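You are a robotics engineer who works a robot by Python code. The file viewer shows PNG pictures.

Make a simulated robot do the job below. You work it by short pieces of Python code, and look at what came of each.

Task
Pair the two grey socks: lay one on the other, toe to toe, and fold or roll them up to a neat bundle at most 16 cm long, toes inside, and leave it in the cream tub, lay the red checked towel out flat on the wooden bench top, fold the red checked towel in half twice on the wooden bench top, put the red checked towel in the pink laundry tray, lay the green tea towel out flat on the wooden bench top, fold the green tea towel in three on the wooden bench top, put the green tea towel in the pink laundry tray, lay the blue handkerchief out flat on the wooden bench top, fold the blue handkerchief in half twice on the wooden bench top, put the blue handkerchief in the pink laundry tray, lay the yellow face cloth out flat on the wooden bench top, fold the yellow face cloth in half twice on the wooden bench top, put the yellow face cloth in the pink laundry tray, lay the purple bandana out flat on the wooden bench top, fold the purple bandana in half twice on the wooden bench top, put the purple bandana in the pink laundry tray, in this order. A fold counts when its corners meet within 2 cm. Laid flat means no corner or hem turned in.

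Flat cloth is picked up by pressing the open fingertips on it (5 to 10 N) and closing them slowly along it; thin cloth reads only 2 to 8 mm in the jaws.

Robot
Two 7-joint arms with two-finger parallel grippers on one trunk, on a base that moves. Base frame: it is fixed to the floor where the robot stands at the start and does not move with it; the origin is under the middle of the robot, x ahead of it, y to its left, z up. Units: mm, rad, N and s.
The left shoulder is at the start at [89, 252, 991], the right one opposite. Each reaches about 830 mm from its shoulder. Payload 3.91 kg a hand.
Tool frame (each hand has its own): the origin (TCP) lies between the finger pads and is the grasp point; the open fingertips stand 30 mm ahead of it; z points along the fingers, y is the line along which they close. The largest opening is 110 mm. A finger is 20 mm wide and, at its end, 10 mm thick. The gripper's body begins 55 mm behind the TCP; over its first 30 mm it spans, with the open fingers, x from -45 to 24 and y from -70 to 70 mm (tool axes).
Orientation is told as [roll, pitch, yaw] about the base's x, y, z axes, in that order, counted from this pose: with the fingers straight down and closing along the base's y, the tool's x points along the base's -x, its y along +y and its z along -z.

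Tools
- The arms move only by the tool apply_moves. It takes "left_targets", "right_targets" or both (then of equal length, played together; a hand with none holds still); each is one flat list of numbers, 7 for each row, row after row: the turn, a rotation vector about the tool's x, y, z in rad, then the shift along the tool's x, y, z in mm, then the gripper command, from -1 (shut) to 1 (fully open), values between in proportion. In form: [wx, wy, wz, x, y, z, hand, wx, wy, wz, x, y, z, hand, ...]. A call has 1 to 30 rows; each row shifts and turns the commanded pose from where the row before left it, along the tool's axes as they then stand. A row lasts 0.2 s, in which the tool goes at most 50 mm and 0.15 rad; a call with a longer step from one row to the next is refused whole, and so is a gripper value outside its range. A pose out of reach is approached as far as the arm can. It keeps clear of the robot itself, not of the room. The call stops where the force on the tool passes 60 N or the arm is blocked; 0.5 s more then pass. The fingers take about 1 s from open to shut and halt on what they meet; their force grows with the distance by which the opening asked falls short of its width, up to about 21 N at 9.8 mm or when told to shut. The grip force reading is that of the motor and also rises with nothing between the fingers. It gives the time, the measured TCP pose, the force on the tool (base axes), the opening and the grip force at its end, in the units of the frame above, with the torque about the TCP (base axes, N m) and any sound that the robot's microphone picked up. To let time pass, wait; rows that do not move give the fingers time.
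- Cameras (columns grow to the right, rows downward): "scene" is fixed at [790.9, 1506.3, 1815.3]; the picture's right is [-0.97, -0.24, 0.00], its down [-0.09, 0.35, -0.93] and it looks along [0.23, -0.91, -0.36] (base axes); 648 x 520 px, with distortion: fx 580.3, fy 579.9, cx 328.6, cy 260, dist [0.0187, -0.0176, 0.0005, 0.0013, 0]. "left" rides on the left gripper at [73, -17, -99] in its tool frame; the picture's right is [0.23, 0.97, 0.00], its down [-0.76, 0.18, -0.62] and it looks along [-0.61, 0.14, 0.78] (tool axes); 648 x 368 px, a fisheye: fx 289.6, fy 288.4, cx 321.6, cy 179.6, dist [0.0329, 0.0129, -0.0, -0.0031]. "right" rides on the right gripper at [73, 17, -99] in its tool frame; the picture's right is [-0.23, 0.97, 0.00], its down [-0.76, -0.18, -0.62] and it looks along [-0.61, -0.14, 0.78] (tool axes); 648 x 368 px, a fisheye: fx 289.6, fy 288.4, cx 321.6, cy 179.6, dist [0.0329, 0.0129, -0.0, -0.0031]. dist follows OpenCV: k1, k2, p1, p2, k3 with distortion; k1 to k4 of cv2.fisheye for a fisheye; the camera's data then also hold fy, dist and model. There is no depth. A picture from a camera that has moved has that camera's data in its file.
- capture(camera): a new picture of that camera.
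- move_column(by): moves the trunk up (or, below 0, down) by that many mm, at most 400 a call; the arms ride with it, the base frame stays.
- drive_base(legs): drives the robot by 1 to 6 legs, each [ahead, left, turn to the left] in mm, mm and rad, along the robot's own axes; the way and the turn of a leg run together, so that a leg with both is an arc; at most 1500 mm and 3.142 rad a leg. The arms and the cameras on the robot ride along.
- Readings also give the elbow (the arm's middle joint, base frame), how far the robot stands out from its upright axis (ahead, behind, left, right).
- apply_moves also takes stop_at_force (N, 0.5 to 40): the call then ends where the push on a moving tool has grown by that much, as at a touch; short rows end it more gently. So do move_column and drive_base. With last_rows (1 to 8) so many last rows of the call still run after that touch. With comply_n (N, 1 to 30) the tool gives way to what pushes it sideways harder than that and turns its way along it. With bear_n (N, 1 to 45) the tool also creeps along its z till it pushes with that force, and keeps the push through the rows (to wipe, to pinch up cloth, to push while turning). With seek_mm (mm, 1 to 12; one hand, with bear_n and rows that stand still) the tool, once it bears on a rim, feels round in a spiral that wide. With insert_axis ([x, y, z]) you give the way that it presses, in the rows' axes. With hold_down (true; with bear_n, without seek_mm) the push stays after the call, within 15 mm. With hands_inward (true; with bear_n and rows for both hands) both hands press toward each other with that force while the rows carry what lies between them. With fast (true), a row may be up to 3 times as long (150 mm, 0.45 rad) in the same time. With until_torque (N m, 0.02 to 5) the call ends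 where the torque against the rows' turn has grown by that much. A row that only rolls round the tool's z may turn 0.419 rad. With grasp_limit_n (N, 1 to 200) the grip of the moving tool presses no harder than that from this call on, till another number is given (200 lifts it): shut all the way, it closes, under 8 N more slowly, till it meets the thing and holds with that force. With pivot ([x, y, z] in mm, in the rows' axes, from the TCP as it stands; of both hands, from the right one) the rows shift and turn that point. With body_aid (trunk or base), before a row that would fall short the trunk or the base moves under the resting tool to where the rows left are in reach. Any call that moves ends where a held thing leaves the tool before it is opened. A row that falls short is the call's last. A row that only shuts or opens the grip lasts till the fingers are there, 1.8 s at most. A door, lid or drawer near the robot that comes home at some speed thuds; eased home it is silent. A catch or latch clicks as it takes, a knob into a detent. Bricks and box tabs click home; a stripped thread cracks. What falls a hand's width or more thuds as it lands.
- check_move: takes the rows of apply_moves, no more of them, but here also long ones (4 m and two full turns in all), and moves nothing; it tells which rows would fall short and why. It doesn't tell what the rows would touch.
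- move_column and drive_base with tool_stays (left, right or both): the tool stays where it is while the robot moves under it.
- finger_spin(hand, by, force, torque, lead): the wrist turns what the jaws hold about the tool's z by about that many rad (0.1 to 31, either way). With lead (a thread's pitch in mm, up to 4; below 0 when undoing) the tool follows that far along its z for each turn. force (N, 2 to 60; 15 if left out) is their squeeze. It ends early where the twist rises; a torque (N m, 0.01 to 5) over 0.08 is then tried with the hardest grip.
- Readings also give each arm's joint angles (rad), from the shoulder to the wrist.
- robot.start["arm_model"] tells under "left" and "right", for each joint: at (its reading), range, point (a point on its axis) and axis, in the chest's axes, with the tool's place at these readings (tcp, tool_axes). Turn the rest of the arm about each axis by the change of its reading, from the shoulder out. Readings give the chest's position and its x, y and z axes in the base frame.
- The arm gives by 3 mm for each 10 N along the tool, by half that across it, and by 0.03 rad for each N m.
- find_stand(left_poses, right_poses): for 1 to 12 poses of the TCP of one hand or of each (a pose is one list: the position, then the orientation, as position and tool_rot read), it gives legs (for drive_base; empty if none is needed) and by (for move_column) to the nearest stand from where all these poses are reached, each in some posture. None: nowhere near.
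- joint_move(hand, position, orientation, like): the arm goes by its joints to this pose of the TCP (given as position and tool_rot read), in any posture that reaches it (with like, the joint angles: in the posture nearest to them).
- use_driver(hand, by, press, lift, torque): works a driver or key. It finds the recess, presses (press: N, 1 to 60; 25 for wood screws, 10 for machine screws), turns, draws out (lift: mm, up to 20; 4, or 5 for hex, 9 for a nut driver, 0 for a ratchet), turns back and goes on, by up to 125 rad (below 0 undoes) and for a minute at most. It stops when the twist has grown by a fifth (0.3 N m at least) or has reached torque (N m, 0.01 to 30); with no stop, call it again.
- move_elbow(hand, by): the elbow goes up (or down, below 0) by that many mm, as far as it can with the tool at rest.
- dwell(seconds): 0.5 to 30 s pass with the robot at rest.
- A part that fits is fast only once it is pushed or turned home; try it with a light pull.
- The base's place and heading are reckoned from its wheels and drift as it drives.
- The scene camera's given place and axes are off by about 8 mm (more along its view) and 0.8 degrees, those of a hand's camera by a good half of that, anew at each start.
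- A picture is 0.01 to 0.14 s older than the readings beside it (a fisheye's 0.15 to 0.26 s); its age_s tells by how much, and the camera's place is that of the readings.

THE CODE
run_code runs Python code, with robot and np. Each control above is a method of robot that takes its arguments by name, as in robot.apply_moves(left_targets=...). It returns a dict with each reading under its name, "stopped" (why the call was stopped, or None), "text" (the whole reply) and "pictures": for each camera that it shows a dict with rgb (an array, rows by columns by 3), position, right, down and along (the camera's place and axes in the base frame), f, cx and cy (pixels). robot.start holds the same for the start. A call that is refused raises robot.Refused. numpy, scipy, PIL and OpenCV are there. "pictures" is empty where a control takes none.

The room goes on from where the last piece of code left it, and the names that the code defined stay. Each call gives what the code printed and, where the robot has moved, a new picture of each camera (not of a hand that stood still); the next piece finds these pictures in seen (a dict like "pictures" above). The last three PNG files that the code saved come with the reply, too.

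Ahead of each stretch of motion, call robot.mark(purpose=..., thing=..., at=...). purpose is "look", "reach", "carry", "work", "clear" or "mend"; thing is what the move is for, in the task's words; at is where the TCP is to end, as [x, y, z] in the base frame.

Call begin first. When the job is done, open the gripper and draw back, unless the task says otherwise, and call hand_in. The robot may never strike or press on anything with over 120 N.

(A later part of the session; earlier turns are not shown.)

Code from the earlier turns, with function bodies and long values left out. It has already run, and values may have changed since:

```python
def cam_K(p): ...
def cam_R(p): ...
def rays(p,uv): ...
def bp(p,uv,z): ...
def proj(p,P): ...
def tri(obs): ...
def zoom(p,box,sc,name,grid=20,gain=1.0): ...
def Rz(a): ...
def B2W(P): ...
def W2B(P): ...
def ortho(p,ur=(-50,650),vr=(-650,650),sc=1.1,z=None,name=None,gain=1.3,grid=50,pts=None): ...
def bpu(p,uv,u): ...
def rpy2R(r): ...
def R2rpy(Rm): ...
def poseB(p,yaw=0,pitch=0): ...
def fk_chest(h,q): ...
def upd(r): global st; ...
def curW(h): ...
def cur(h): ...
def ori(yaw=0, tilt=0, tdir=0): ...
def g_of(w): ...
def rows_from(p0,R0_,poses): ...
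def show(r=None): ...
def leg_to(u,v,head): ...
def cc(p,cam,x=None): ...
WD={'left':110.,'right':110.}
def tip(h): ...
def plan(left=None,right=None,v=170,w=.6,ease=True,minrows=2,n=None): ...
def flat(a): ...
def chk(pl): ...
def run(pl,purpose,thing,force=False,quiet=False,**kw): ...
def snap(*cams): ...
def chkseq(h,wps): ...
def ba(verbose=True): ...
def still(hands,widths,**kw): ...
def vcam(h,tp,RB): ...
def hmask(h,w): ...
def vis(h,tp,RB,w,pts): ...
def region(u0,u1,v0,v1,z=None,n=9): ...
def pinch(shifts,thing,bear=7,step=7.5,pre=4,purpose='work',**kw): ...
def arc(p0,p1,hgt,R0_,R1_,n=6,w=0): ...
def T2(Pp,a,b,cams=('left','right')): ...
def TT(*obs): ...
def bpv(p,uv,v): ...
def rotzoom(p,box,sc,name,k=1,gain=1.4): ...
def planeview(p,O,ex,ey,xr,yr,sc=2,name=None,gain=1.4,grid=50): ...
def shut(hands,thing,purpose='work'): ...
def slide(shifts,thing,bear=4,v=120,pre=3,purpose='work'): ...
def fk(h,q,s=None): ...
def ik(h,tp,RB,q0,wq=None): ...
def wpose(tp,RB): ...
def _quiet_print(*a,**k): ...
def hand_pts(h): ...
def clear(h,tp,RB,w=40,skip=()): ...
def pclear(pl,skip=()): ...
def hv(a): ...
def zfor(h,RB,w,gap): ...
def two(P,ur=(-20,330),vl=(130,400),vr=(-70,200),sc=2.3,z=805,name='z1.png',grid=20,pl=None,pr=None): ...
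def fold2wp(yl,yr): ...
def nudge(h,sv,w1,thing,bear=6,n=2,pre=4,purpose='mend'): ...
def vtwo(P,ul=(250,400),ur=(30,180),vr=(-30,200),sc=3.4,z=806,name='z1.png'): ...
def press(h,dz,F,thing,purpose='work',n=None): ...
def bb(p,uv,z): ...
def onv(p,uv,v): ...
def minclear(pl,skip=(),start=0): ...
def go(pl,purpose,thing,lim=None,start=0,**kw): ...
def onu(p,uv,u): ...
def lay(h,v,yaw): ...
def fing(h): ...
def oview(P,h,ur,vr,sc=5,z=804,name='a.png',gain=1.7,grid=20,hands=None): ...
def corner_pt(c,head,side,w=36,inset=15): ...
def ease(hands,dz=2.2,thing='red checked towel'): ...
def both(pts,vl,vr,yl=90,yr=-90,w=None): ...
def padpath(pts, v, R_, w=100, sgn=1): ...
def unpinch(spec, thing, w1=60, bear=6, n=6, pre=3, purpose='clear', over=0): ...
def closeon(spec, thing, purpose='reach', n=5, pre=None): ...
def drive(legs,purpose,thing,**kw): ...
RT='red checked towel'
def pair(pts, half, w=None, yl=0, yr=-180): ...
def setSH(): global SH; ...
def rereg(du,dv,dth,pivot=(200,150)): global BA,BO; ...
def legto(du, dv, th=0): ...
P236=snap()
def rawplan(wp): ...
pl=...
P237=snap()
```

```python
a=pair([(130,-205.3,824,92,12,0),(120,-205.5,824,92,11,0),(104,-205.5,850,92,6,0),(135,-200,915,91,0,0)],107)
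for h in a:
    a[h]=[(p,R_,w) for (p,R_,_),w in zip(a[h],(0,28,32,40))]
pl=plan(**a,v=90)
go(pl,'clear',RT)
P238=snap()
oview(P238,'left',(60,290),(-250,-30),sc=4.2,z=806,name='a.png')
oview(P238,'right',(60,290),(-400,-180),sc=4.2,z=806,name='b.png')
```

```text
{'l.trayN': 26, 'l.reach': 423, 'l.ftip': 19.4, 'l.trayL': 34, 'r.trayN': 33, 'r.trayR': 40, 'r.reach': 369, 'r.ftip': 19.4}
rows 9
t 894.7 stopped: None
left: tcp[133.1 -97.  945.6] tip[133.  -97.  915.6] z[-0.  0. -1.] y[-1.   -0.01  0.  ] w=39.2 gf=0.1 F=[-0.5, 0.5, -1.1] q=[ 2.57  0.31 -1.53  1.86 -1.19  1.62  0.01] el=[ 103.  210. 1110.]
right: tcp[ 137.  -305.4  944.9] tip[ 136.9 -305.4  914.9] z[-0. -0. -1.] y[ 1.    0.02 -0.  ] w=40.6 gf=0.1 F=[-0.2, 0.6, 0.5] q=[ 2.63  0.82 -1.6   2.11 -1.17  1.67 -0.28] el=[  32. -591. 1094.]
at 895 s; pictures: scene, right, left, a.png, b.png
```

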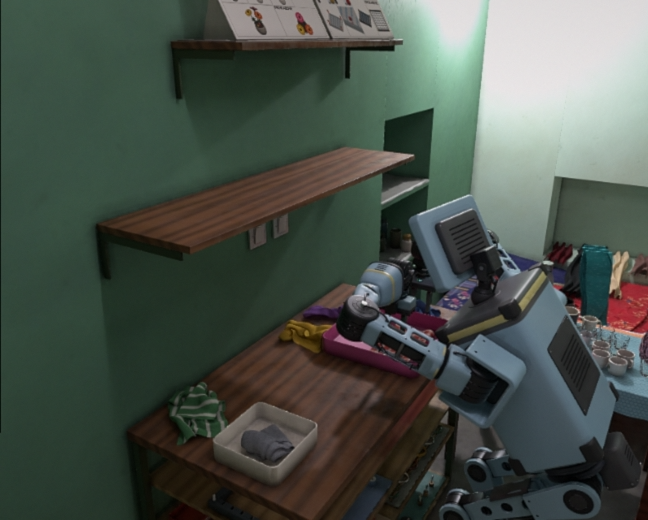

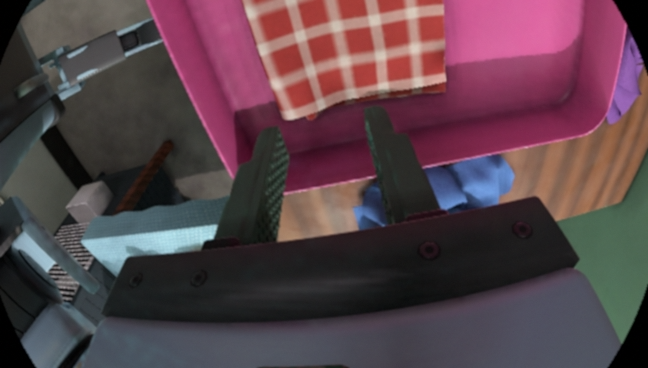

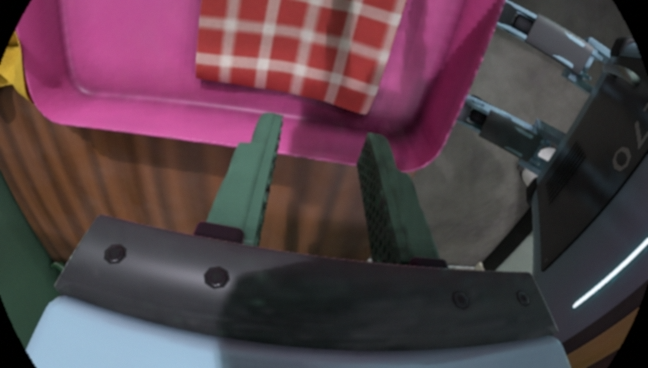

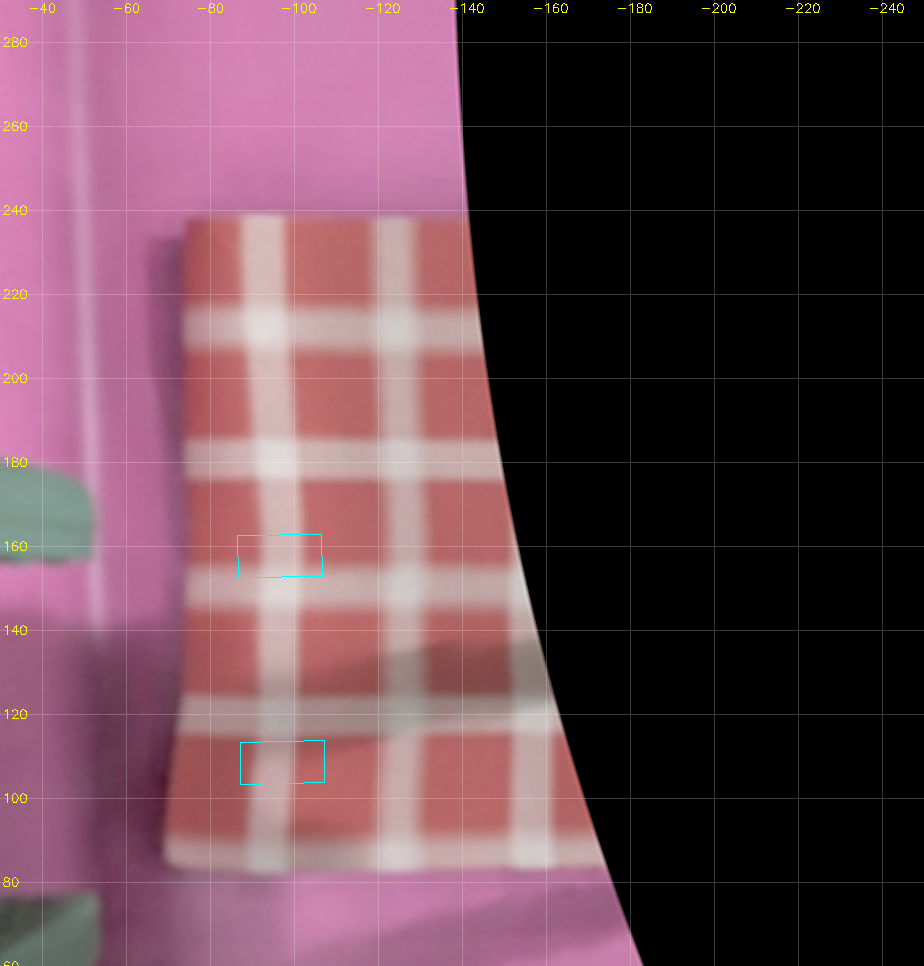

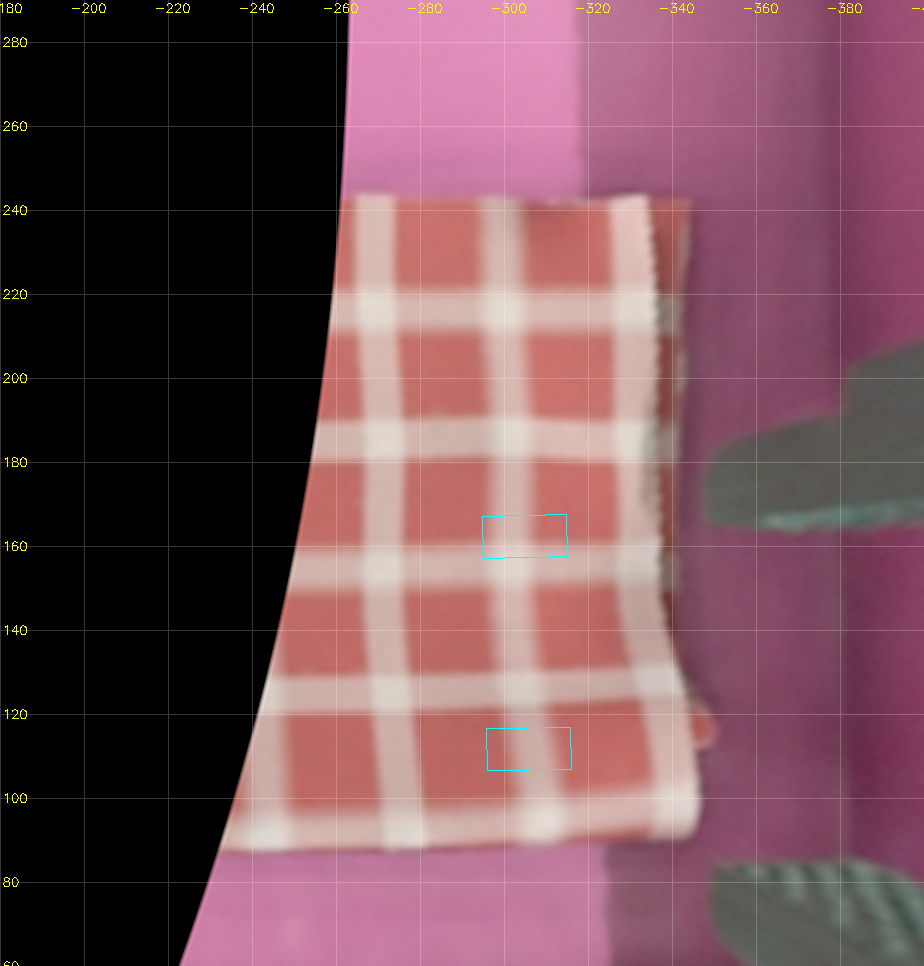

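```python
zoom(P238['right'],(360,60,460,120),11,'a.png',gain=2.2,grid=10)
zoom(P238['right'],(260,70,360,130),11,'b.png',gain=2.2,grid=10)
zoom(P238['left'],(180,50,400,130),5,'c.png',gain=2.0,grid=10)
```

```text
at 895 s; pictures: a.png, b.png, c.png
```

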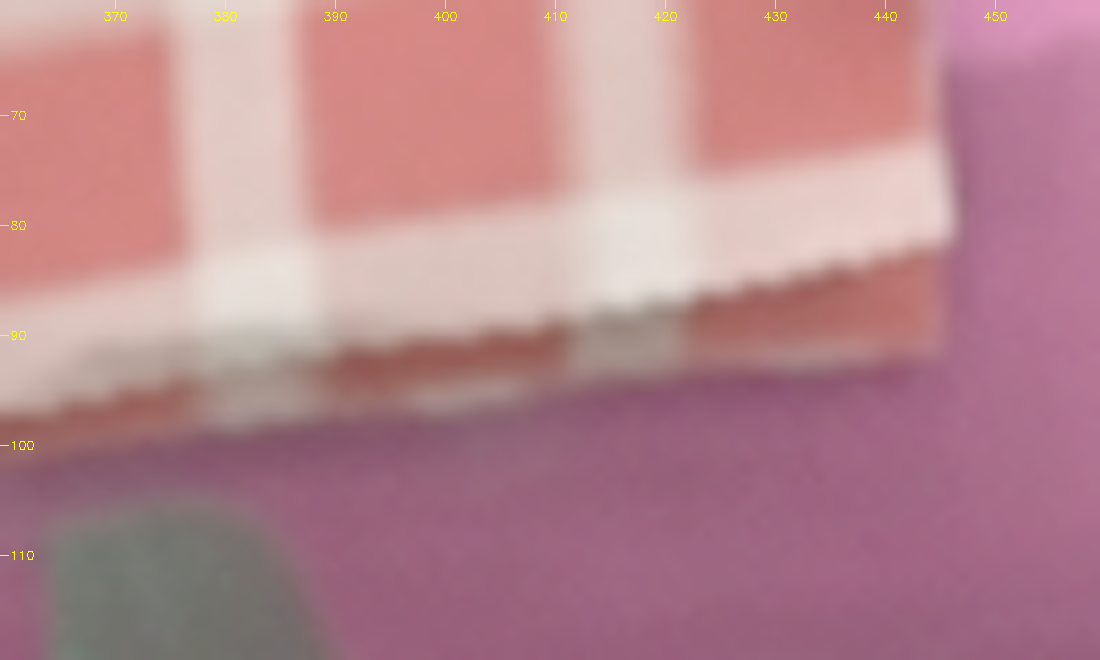

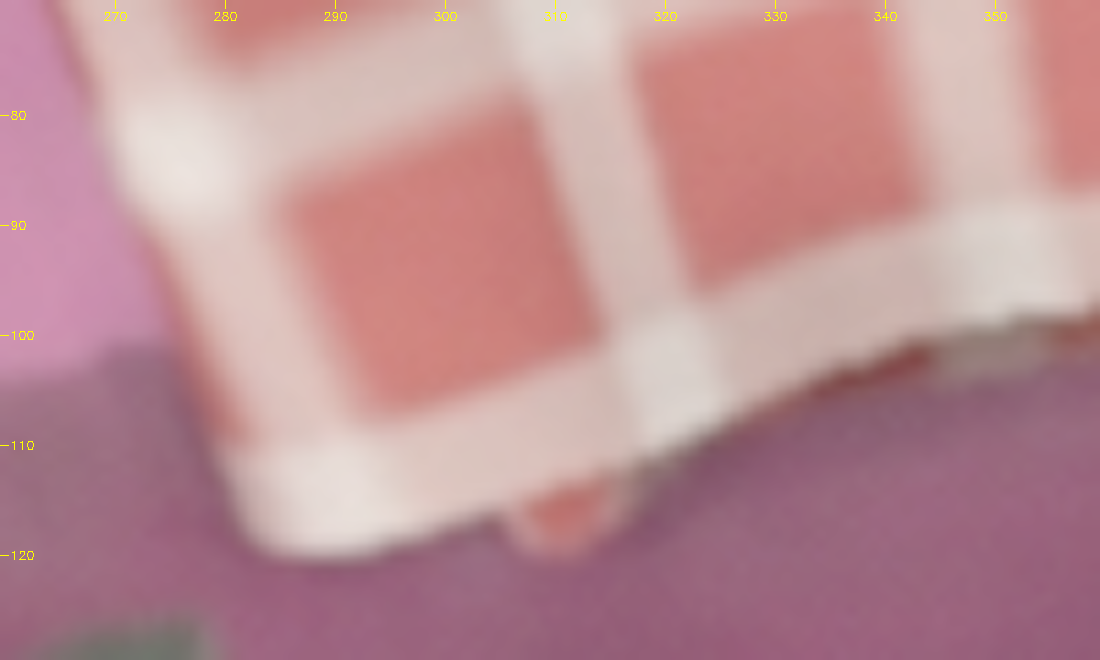

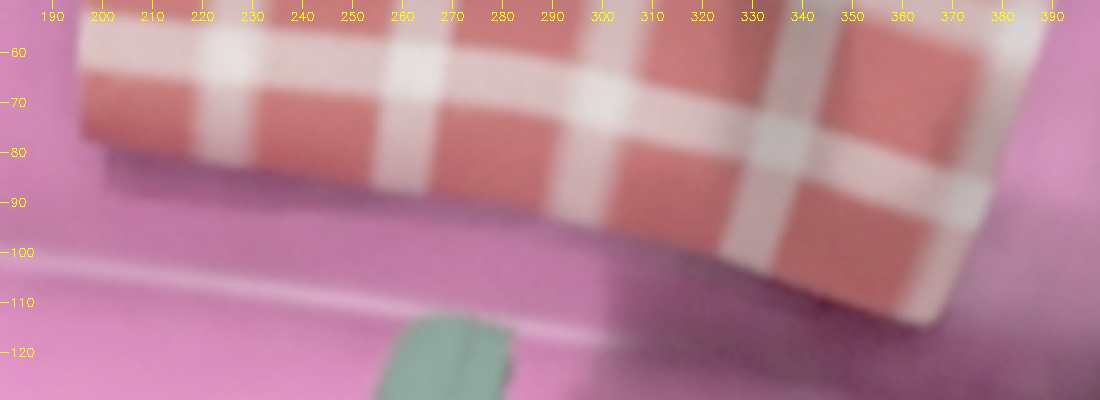

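```python
GT='green tea towel'
drive([legto(0,0)],'reach',GT)
pl=plan(left=[((260,300,935),ori(50,5,20),40),((375,440,930),ori(20,15,20),40)],right=[((170,-10,930),None,40),((200,40,960),ori(-90,0,0),40)],v=200,w=.8)
go(pl,'reach',GT)
P239=snap()
oview(P239,'left',(300,640),(300,640),sc=3,z=815,name='a.png',gain=1.7)
```

```text
base offset [-0.2 -3.6] heading 0.004 dz 0
t 897.7 stopped: None
left: tcp[139.2 169.1 945.7] tip[139.2 169.2 915.7] z[-0.  0. -1.] y[-1.   -0.02  0.  ] w=39.2 gf=0.0 F=[-0.2, 0.7, -0.5] q=[ 2.57  0.31 -1.53  1.86 -1.19  1.62  0.01] el=[ 110.  477. 1110.]
right: tcp[143.2 -38.4 944.5] tip[143.2 -38.4 914.5] z[-0. -0. -1.] y[ 1.    0.02 -0.  ] w=40.6 gf=0.1 F=[0.6, 0.1, 0.4] q=[ 2.63  0.82 -1.6   2.11 -1.17  1.67 -0.28] el=[  41. -326. 1092.]
{'l.reach': 534, 'r.reach': 455, 'r.trayL': 56}
rows 12
t 900.6 stopped: None
left: tcp[368.8 439.  958.9] tip[375.9 441.7 929.9] z[ 0.24  0.09 -0.97] y[-0.34  0.94  0.  ] w=39.2 gf=0.1 F=[-0.2, -0.3, 1.2] q=[ 2.46  0.67 -1.53  1.34 -1.64  1.67 -2.14] el=[  74.  586. 1062.]
right: tcp[201.3  41.2 989.4] tip[201.3  41.1 959.4] z[ 0. -0. -1.] y[ 1. -0.  0.] w=40.6 gf=0.0 F=[0.6, -0.5, -0.6] q=[ 2.64  0.52 -1.56  1.75 -1.15  1.72 -0.3 ] el=[  83. -242. 1120.]
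at 901 s; pictures: scene, right, left, a.png
```

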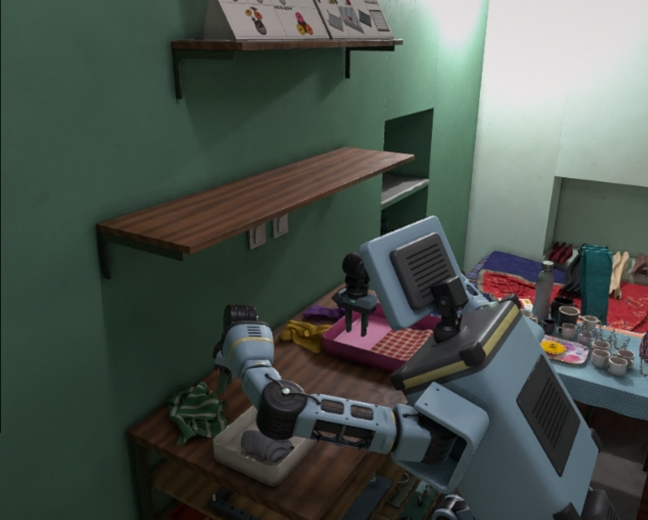

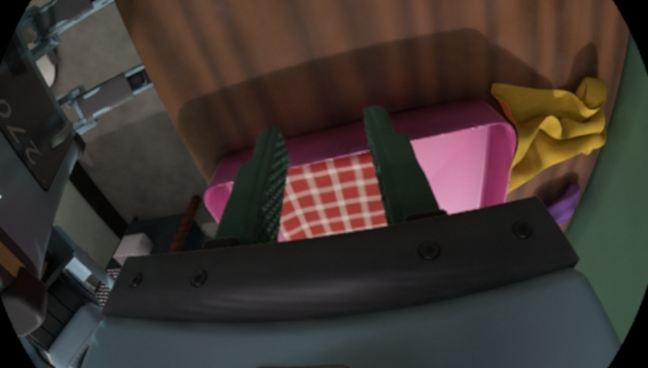

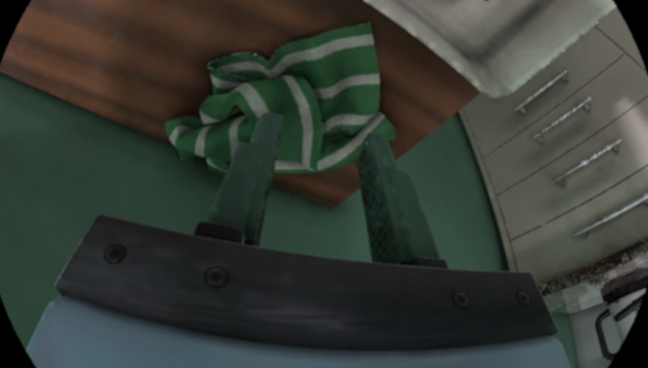

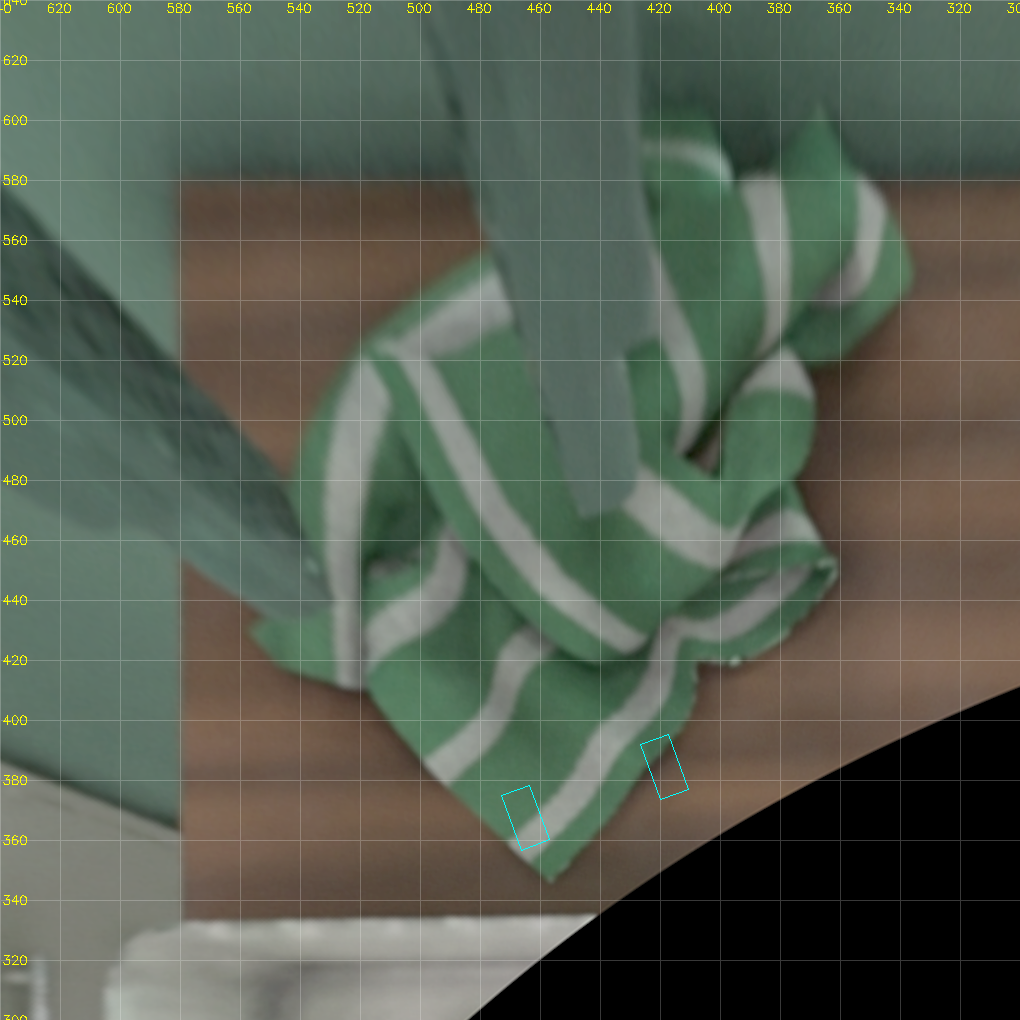

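```python
import linecache
ks=[k for k in linecache.cache if k.startswith('code')]
print(len(ks),ks[-3:])
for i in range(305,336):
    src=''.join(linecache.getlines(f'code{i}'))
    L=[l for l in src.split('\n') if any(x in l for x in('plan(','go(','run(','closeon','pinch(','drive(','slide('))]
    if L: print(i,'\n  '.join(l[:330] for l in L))
```

```text
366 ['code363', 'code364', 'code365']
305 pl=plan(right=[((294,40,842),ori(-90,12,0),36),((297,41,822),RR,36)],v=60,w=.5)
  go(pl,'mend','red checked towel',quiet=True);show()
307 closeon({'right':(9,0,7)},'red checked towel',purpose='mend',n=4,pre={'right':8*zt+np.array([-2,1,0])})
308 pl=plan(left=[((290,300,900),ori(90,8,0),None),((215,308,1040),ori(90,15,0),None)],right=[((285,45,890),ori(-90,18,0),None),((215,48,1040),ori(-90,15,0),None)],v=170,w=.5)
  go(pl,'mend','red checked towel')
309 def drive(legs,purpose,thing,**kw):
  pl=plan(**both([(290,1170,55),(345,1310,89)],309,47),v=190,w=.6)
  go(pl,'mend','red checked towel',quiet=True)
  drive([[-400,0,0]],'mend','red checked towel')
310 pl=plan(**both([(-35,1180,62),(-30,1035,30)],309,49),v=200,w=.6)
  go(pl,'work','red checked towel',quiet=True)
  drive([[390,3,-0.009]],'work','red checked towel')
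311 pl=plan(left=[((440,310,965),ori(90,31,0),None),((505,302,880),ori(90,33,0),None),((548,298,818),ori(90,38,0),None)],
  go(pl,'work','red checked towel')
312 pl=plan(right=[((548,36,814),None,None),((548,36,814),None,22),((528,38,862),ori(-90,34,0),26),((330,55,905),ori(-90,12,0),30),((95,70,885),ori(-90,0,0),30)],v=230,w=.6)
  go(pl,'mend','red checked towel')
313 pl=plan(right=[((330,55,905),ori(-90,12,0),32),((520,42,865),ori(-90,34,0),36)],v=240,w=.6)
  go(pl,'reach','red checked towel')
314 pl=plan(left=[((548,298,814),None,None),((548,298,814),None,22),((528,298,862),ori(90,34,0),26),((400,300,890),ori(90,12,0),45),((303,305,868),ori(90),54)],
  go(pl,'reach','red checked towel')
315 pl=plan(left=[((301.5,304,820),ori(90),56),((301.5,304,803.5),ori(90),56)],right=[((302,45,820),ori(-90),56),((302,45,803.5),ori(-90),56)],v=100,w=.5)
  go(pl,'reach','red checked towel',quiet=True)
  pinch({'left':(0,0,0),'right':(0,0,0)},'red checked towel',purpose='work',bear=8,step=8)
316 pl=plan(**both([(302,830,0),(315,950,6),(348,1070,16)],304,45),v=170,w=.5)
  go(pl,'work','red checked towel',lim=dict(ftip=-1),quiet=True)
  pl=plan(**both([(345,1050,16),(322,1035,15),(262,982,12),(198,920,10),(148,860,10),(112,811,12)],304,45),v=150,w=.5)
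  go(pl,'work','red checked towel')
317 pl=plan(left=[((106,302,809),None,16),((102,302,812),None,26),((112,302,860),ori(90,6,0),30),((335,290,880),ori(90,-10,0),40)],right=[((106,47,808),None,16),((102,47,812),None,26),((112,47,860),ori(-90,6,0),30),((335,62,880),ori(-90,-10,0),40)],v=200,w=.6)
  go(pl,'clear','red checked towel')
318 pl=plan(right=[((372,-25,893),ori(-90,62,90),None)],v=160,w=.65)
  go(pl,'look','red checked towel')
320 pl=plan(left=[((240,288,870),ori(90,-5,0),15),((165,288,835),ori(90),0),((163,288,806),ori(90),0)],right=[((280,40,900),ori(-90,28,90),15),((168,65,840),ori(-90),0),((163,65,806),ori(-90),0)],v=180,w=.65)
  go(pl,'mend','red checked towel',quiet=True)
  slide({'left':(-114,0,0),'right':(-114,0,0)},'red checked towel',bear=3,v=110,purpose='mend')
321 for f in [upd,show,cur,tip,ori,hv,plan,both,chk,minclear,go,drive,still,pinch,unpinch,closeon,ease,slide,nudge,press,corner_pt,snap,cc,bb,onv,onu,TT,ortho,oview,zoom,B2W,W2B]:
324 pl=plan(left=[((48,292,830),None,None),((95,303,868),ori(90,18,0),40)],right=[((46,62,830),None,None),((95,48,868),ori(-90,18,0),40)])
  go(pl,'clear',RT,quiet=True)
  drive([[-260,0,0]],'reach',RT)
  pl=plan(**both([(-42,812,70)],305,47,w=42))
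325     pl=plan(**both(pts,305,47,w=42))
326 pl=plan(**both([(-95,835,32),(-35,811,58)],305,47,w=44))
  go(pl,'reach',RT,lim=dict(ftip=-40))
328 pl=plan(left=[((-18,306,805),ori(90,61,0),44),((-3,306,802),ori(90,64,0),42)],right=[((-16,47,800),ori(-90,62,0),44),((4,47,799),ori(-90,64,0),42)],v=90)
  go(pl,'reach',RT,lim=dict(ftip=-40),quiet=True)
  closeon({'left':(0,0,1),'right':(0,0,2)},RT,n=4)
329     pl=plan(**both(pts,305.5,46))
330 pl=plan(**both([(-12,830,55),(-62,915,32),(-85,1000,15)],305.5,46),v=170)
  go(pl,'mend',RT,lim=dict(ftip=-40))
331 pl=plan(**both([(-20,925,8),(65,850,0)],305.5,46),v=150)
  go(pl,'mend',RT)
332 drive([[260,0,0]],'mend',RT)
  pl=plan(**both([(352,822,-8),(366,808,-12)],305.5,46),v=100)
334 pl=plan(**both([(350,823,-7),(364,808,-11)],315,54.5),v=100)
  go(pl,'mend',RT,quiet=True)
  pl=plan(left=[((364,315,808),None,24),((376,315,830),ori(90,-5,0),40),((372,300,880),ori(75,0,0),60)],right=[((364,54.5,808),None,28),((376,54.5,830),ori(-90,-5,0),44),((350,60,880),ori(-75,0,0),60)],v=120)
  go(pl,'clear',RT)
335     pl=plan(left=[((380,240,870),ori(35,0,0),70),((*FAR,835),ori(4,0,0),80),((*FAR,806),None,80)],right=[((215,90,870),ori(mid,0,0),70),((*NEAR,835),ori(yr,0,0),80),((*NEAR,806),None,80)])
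at 901 s; pictures: none, as the robot has not moved
```

```python
c=cc(P239['left'],'left');print(bb(c,(370.5,23),803),bb(c,(380,110),803),bb(c,(275,52),803))
pl=plan(left=[((392,452,885),ori(70,6,0),36),((391,457,832),ori(92,0,0),34)],v=130,w=.8)
go(pl,'reach',GT)
P240=snap('left')
oview(P240,'left',(320,470),(380,540),sc=6,z=803,name='a.png',gain=1.9,grid=10)
```

```text
[350. 461. 803.] [416. 526. 803.] [416. 410. 803.]
{'l.reach': 587, 'l.ftip': 31.0, 'l.tub': 25}
rows 11
t 903.3 stopped: None
left: tcp[389.4 457.4 861.7] tip[389.7 457.4 831.7] z[ 0.01 -0.   -1.  ] y[-1.   -0.04 -0.01] w=34.5 gf=0.1 F=[-0.4, 0.1, 1.0] q=[ 2.31  0.57 -1.57  1.01 -1.53  1.66 -1.1 ] el=[  98.  558. 1024.]
right: tcp[201.3  41.3 989.6] tip[201.3  41.2 959.6] z[ 0. -0. -1.] y[ 1. -0.  0.] w=40.6 gf=0.1 F=[-0.3, -0.8, -0.1] q=[ 2.66  0.52 -1.58  1.75 -1.14  1.71 -0.3 ] el=[  85. -239. 1126.]
at 903 s; pictures: scene, left, a.png
```

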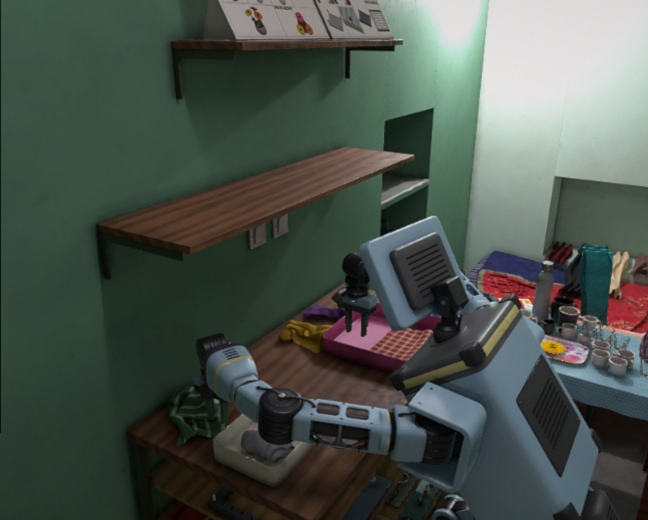

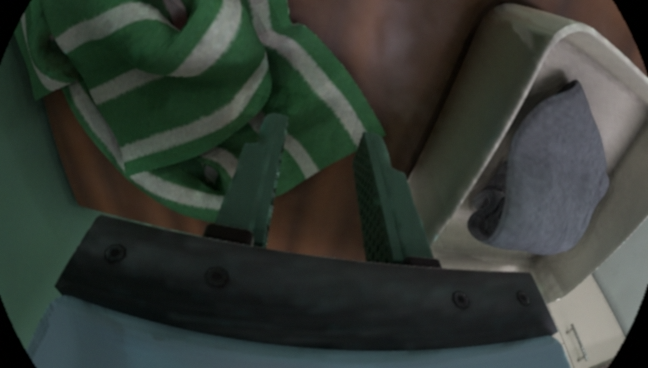

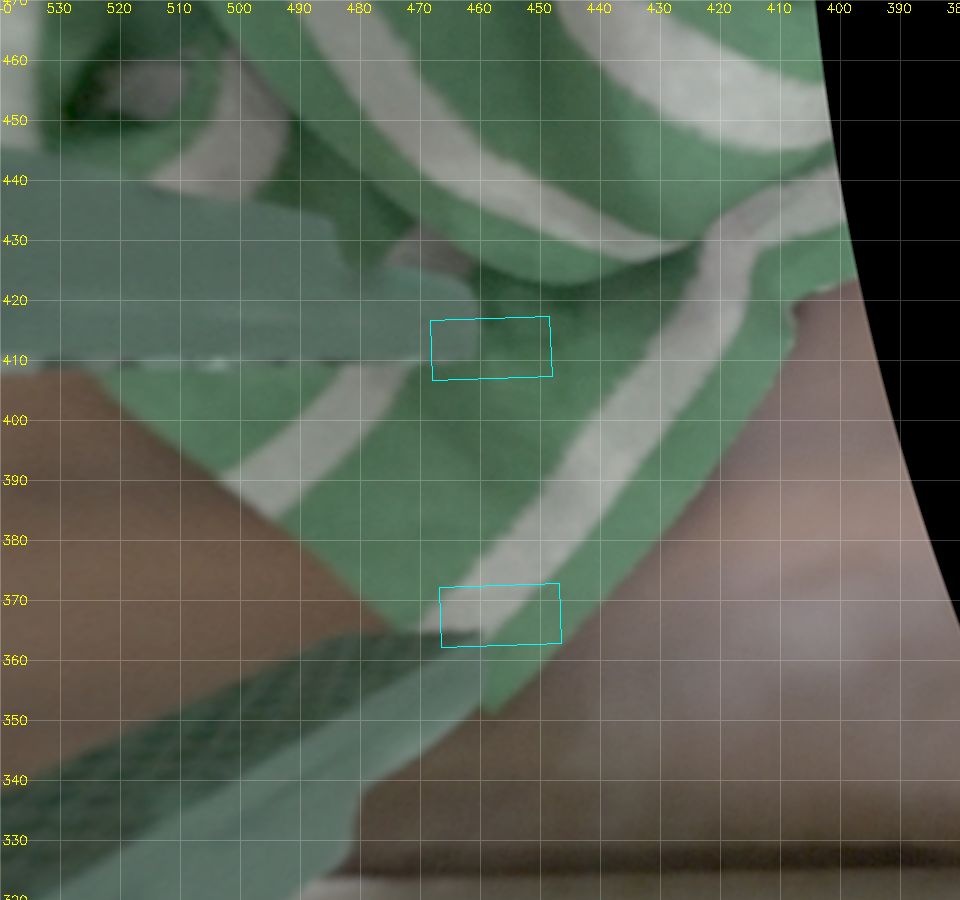

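```python
pl=plan(left=[((385.5,459,804),ori(92,0,0),35)],v=70)
go(pl,'reach',GT,quiet=True)
pinch({'left':(16,0.5,0)},GT,bear=7,step=6,purpose='reach')
```

```text
{'l.reach': 583, 'l.ftip': 3.0, 'l.tub': 13}
t 906.8 stopped: None
left: tcp[401.9 460.1 831. ] tip[401.8 460.1 801. ] z[-0. -0. -1.] y[-1.   -0.03  0.  ] w=2.7 gf=15.6 F=[-1.1, 0.7, 7.4] q=[ 2.26  0.52 -1.58  0.91 -1.54  1.62 -1.16] el=[ 105.  544. 1007.]
right: tcp[199.7  39.9 990.2] tip[199.8  39.9 960.2] z[ 0. -0. -1.] y[ 1. -0.  0.] w=40.6 gf=0.2 F=[-0.5, -0.1, -0.2] q=[ 2.66  0.52 -1.58  1.75 -1.14  1.71 -0.3 ] el=[  85. -239. 1126.]
at 907 s; pictures: scene, left
```

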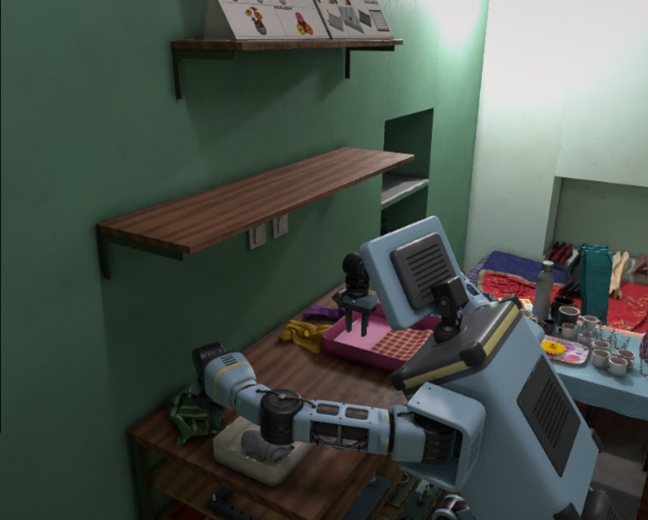

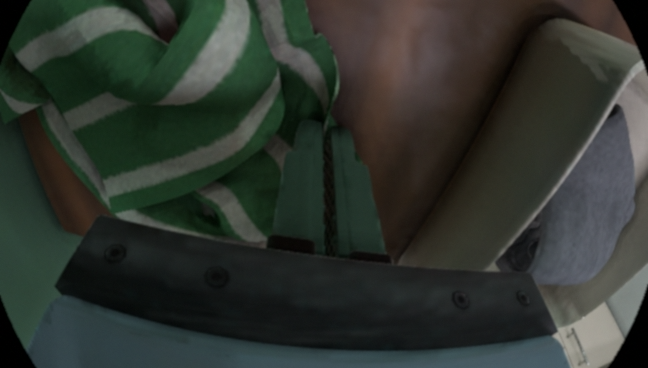

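```python
ease(['left'],thing=GT)
pl=plan(left=[((410,455,880),ori(92,3,-60),None),((425,370,1010),ori(90,28,-75),None),((400,230,1120),ori(88,58,-80),None),((300,185,1215),ori(86,78,-84),None),((225,215,1262),ori(85,86,-85),None)],
 right=[((200,10,970),ori(-90,8,90),45),((210,-50,990),ori(-90,32,90),55),((230,-90,1010),ori(-90,60,90),65),((250,-70,1025),ori(-90,80,90),70),((265,-20,1035),ori(-90,92,90),70)],v=200,w=.6)
go(pl,'carry',GT)
P241=snap()
zoom(P241['scene'],(220,200,420,440),4,'s.png',gain=1.6)
zoom(P241['right'],(150,0,500,260),3,'r.png',gain=1.8)
```

```text
t 907.5 stopped: None
left: tcp[404.6 458.4 831.3] tip[404.4 458.4 801.3] z[-0.01  0.   -1.  ] y[-1.   -0.03  0.  ] w=2.7 gf=15.6 F=[-0.7, 0.9, 4.1] q=[ 2.26  0.52 -1.58  0.9  -1.54  1.62 -1.16] el=[ 108.  542. 1009.]
right: tcp[200.   40.1 990.1] tip[200.1  40.1 960.1] z[ 0. -0. -1.] y[ 1. -0.  0.] w=40.6 gf=0.1 F=[-0.2, -0.6, 0.0] q=[ 2.66  0.52 -1.58  1.75 -1.14  1.71 -0.3 ] el=[  85. -239. 1126.]
{'l.reach': 630, 'l.shelf': 27, 'l.ftip': 11.5, 'l.tub': 28, 'r.reach': 479}
rows 18
t 911.9 stopped: None
left: tcp[ 220.9  244.4 1262.3] tip[ 223.6  214.6 1260.2] z[ 0.09 -0.99 -0.07] y[-0.98 -0.08 -0.17] w=2.7 gf=16.1 F=[0.4, -0.1, -0.6] q=[ 2.32  0.67 -0.81  1.6  -0.85  0.98 -0.53] el=[  74.  595. 1045.]
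right: tcp[ 265.1  -49.2 1033.5] tip[ 265.   -19.2 1034.5] z[-0.    1.    0.03] y[ 1.  0. -0.] w=69.4 gf=0.1 F=[-0.6, 0.5, 1.1] q=[ 1.97  1.06 -1.15  1.66 -0.2   1.   -1.32] el=[  -3. -376.  964.]
at 912 s; pictures: scene, right, left, s.png, r.png
```

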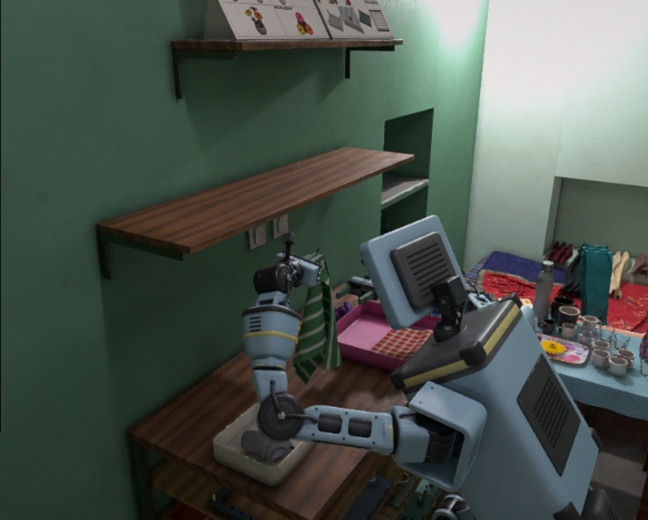

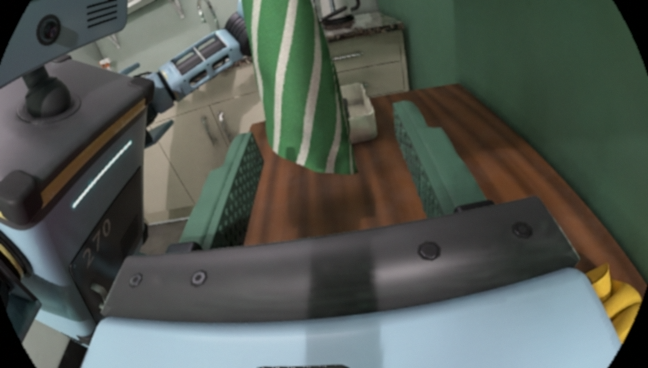

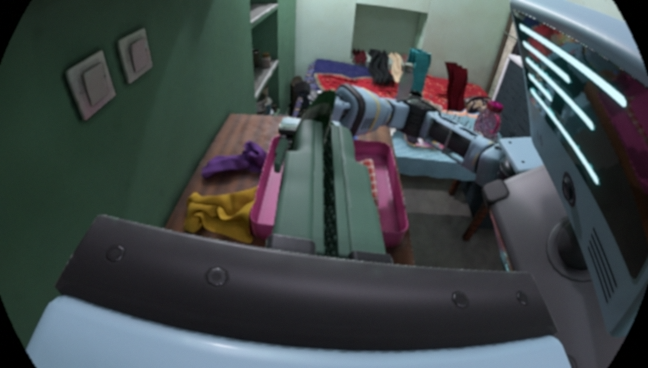

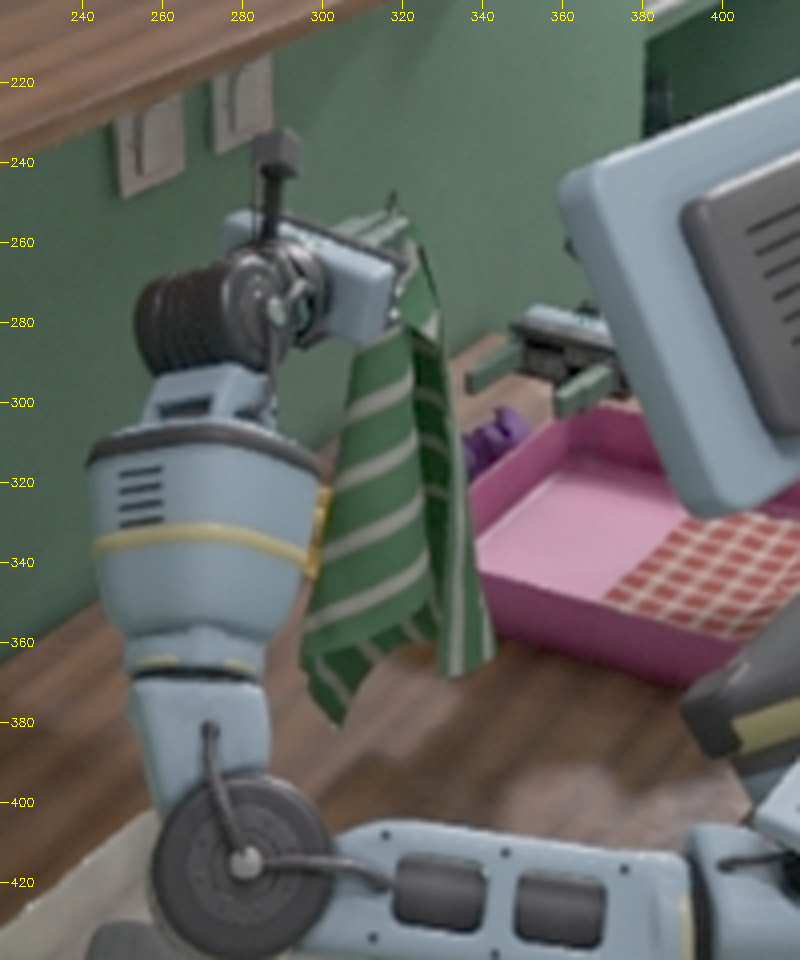

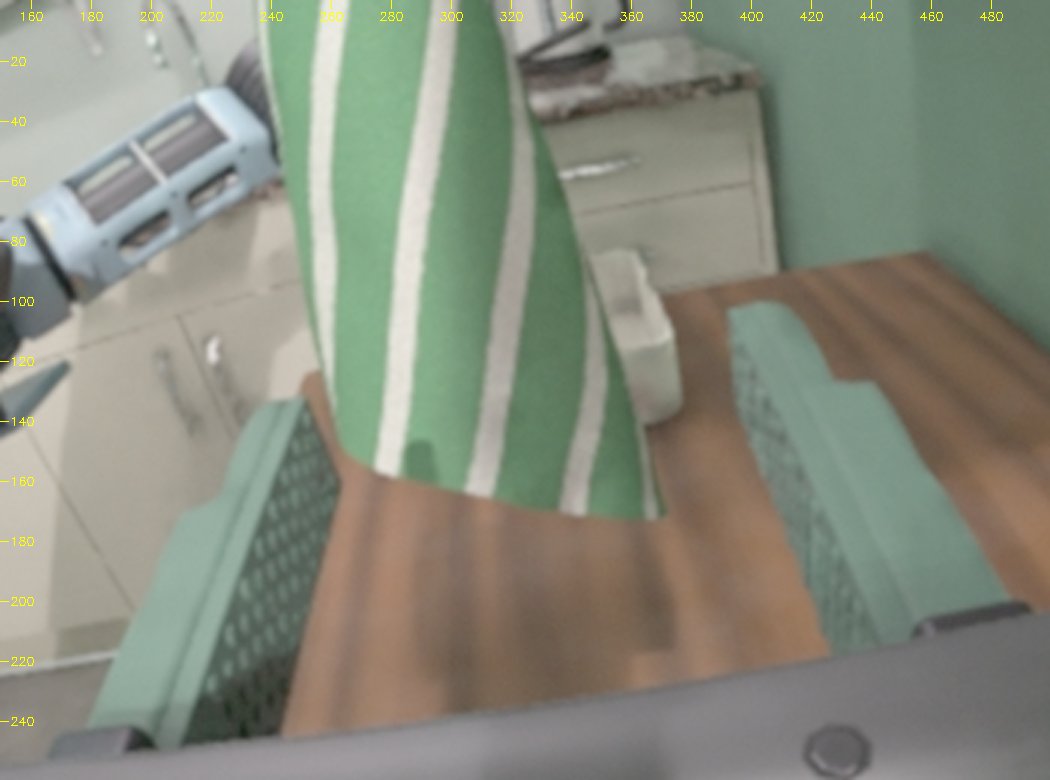

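```python
S=cc(P241['scene'],'scene')
zoom(P241['scene'],(285,245,355,390),9,'s.png',gain=1.8,grid=10)
for uv in [(317,255),(326,343),(304,381),(330,368),(343,364),(295,358),(322,285)]:
    print(uv,[onv(S,uv,v).tolist() for v in (170,215,260)])
C=cc(P241['right'],'right')
for uv in [(263,148),(371,172)]:
    print(uv,[onv(C,uv,v).tolist() for v in (120,170,215,260)])
print(W2B(S['position']))
```

```text
(317, 255) [[250.0, 170.0, 1256.0], [223.0, 215.0, 1276.0], [196.0, 260.0, 1296.0]]
(326, 343) [[222.0, 170.0, 994.0], [196.0, 215.0, 1024.0], [170.0, 260.0, 1053.0]]
(304, 381) [[297.0, 170.0, 844.0], [269.0, 215.0, 878.0], [240.0, 260.0, 913.0]]
(330, 368) [[208.0, 170.0, 916.0], [183.0, 215.0, 949.0], [158.0, 260.0, 981.0]]
(343, 364) [[166.0, 170.0, 943.0], [142.0, 215.0, 974.0], [119.0, 260.0, 1005.0]]
(295, 358) [[328.0, 170.0, 913.0], [298.0, 215.0, 946.0], [268.0, 260.0, 978.0]]
(322, 285) [[235.0, 170.0, 1171.0], [208.0, 215.0, 1194.0], [182.0, 260.0, 1217.0]]
(263, 148) [[179.0, 120.0, 962.0], [160.0, 170.0, 936.0], [143.0, 215.0, 913.0], [126.0, 260.0, 889.0]]
(371, 172) [[290.0, 120.0, 903.0], [291.0, 170.0, 866.0], [293.0, 215.0, 833.0], [294.0, 260.0, 800.0]]
[-498.55262706 1421.11731199 1813.93284336]
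at 912 s; pictures: s.png
```

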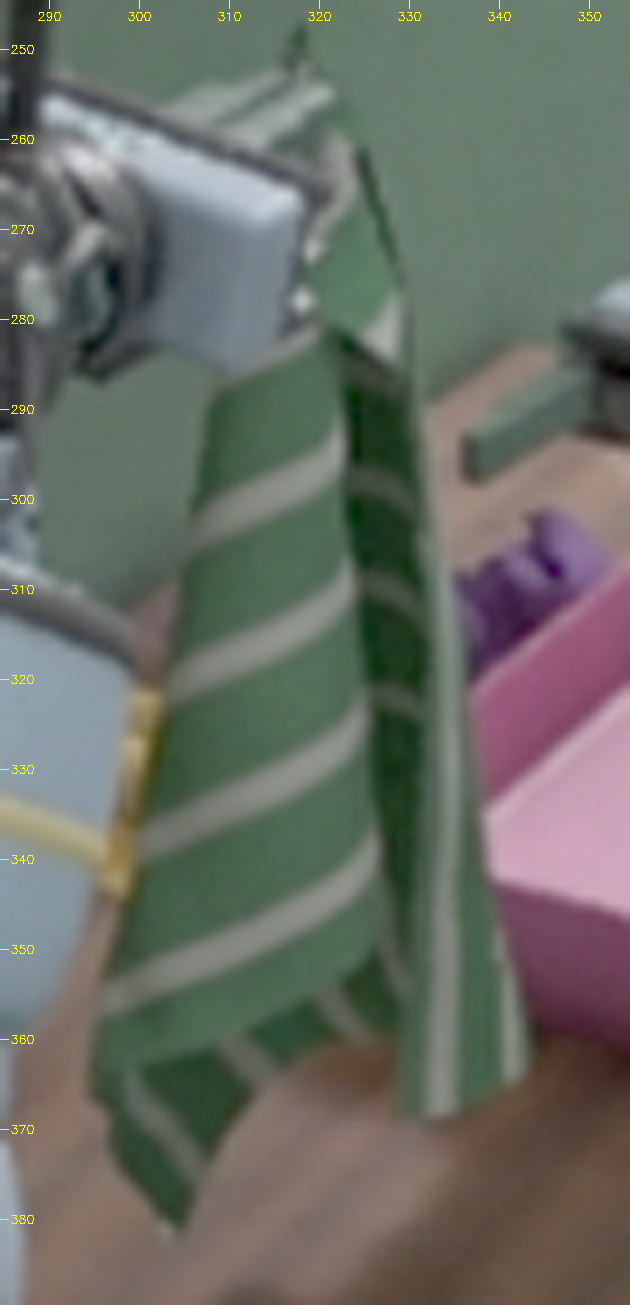

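```python
for hd,tl,u,z in((25,50,300,1190),(20,55,305,1200),(10,55,305,1200),(0,55,305,1200)):
    pl=plan(left=[((265,190,1240),ori(130,70,-45),None),((u,185,z),ori(180+hd-5,tl,hd),None)],right=[((225,-25,1030),ori(-100,92,80),70),((185,-10,1010),ori(-115,92,65),70)],v=150,w=.6)
    t=chk(pl);print(hd,t,minclear(pl))
```

```text
25 left hand would fall short: row 10, 11, 12, 13, 14, 15, 16, 17, 18 (row 10: the arm would meet the robot's body; short by 2.0 mm and 0.052 rad; another posture of the arm reaches the last pose; with body_aid the robot looks for a place from which the rows are in reach) {('left', 'reach'): 557, ('left', 'shelf'): 48, ('right', 'reach'): 470}
20 left hand would fall short: row 10, 11, 12, 13, 14, 15, 16, 17 (row 10: the arm would meet the robot's body; short by 3.0 mm and 0.052 rad; another posture of the arm reaches the last pose; with body_aid the robot looks for a place from which the rows are in reach) {('left', 'reach'): 541, ('left', 'shelf'): 48, ('right', 'reach'): 470}
10 left hand would fall short: row 11, 12, 13, 14, 15, 16 (row 11: the arm would meet the robot's body; short by 7.0 mm and 0.122 rad; another posture of the arm reaches the last pose; with body_aid the robot looks for a place from which the rows are in reach) {('left', 'reach'): 522, ('left', 'shelf'): 51, ('right', 'reach'): 470}
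0 left hand would fall short: row 10, 11, 12, 13, 14 (row 10: the arm would meet the robot's body; short by 3.0 mm and 0.052 rad; another posture of the arm reaches the last pose; with body_aid the robot looks for a place from which the rows are in reach) {('left', 'reach'): 506, ('left', 'shelf'): 50, ('right', 'reach'): 470}
at 917 s; pictures: scene
```

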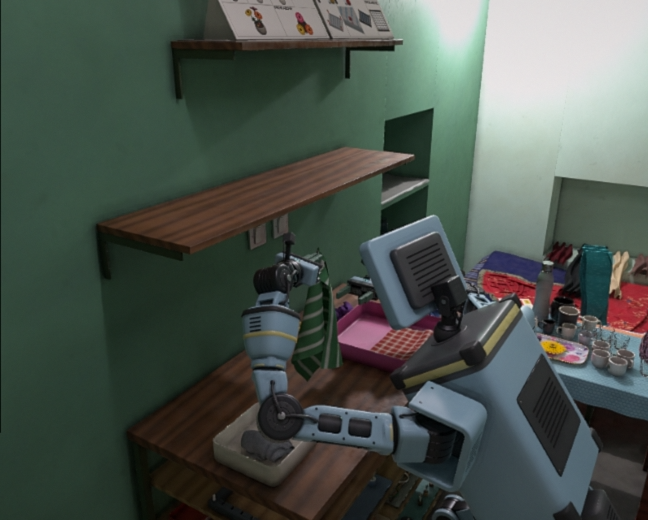

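```python
for hd,tl,u,v,z in((20,55,310,250,1200),(20,45,300,240,1190),(20,35,290,220,1170),(40,35,290,240,1160),(10,60,340,240,1200),(20,50,350,230,1170)):
    pl=plan(left=[((265,230,1235),ori(130,66,-45),None),((u,v,z),ori(180+hd-5,tl,hd),None)],v=150,w=.6)
    t=chk(pl);print((hd,tl,u,v,z),t[:150],minclear(pl))
```

```text
(20, 55, 310, 250, 1200) left hand would fall short: row 13, 14, 15, 16, 17 (row 13: the arm would meet the robot's body; short by 6.0 mm and 0.122 rad; another posture of the {('left', 'reach'): 515, ('left', 'shelf'): 45}
(20, 45, 300, 240, 1190) left hand would fall short: row 14, 15, 16, 17, 18 (row 14: the arm would meet the robot's body; short by 5.0 mm and 0.122 rad; another posture of the {('left', 'reach'): 537, ('left', 'shelf'): 39}
(20, 35, 290, 220, 1170) every row is in reach {('left', 'reach'): 555, ('left', 'shelf'): 36}
(40, 35, 290, 240, 1160) left hand would fall short: row 14, 15, 16, 17, 18, 19, 20, 21 (row 14: the arm would meet the robot's body; short by 5.0 mm and 0.122 rad; another po {('left', 'reach'): 570, ('left', 'shelf'): 41}
(10, 60, 340, 240, 1200) every row is in reach {('left', 'reach'): 505, ('left', 'shelf'): 39}
(20, 50, 350, 230, 1170) every row is in reach {('left', 'reach'): 546, ('left', 'shelf'): 34}
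at 918 s; pictures: scene
```

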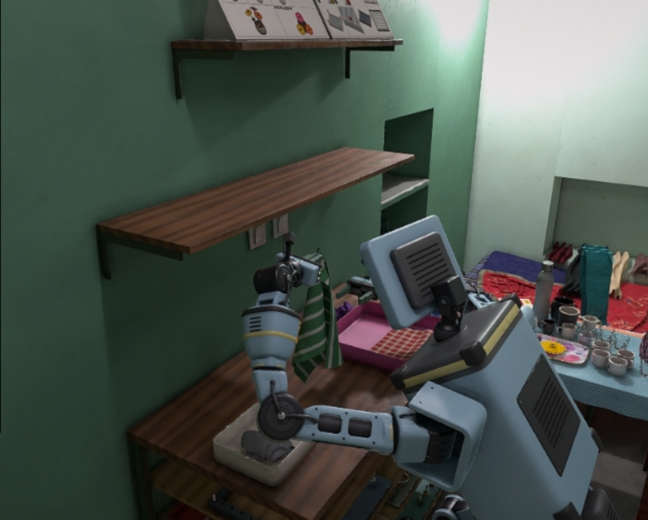

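```python
pl=plan(left=[((275,232,1238),ori(130,68,-45),None),((348,235,1200),ori(190,58,15),None)],right=[((250,-15,1020),ori(-100,90,80),70),((245,15,1005),ori(-112,88,68),70)],v=150,w=.6)
go(pl,'work',GT)
P242=snap()
zoom(P242['scene'],(230,240,340,420),7,'s.png',gain=1.8,grid=10)
zoom(P242['right'],(180,0,480,220),4,'r.png',gain=1.9)
```

```text
{'l.reach': 527, 'l.shelf': 30, 'r.reach': 471}
rows 17
t 922.0 stopped: None
left: tcp[ 323.2  229.8 1216.3] tip[ 347.9  236.4 1200.6] z[ 0.82  0.22 -0.52] y[ 0.21 -0.97 -0.07] w=2.5 gf=15.6 F=[-0.5, -0.6, -0.5] q=[ 2.78  0.22 -1.33  1.39 -2.11  1.82  1.14] el=[  81.  446. 1177.]
right: tcp[ 234.3  -14.5 1006.8] tip[ 245.6   13.3 1005.7] z[ 0.38  0.93 -0.04] y[ 0.93 -0.38 -0.  ] w=69.4 gf=0.2 F=[0.2, -0.3, -0.5] q=[ 2.07  1.25 -1.35  2.13 -0.42  0.33 -1.13] el=[ -51. -409.  982.]
at 923 s; pictures: scene, right, left, s.png, r.png
```

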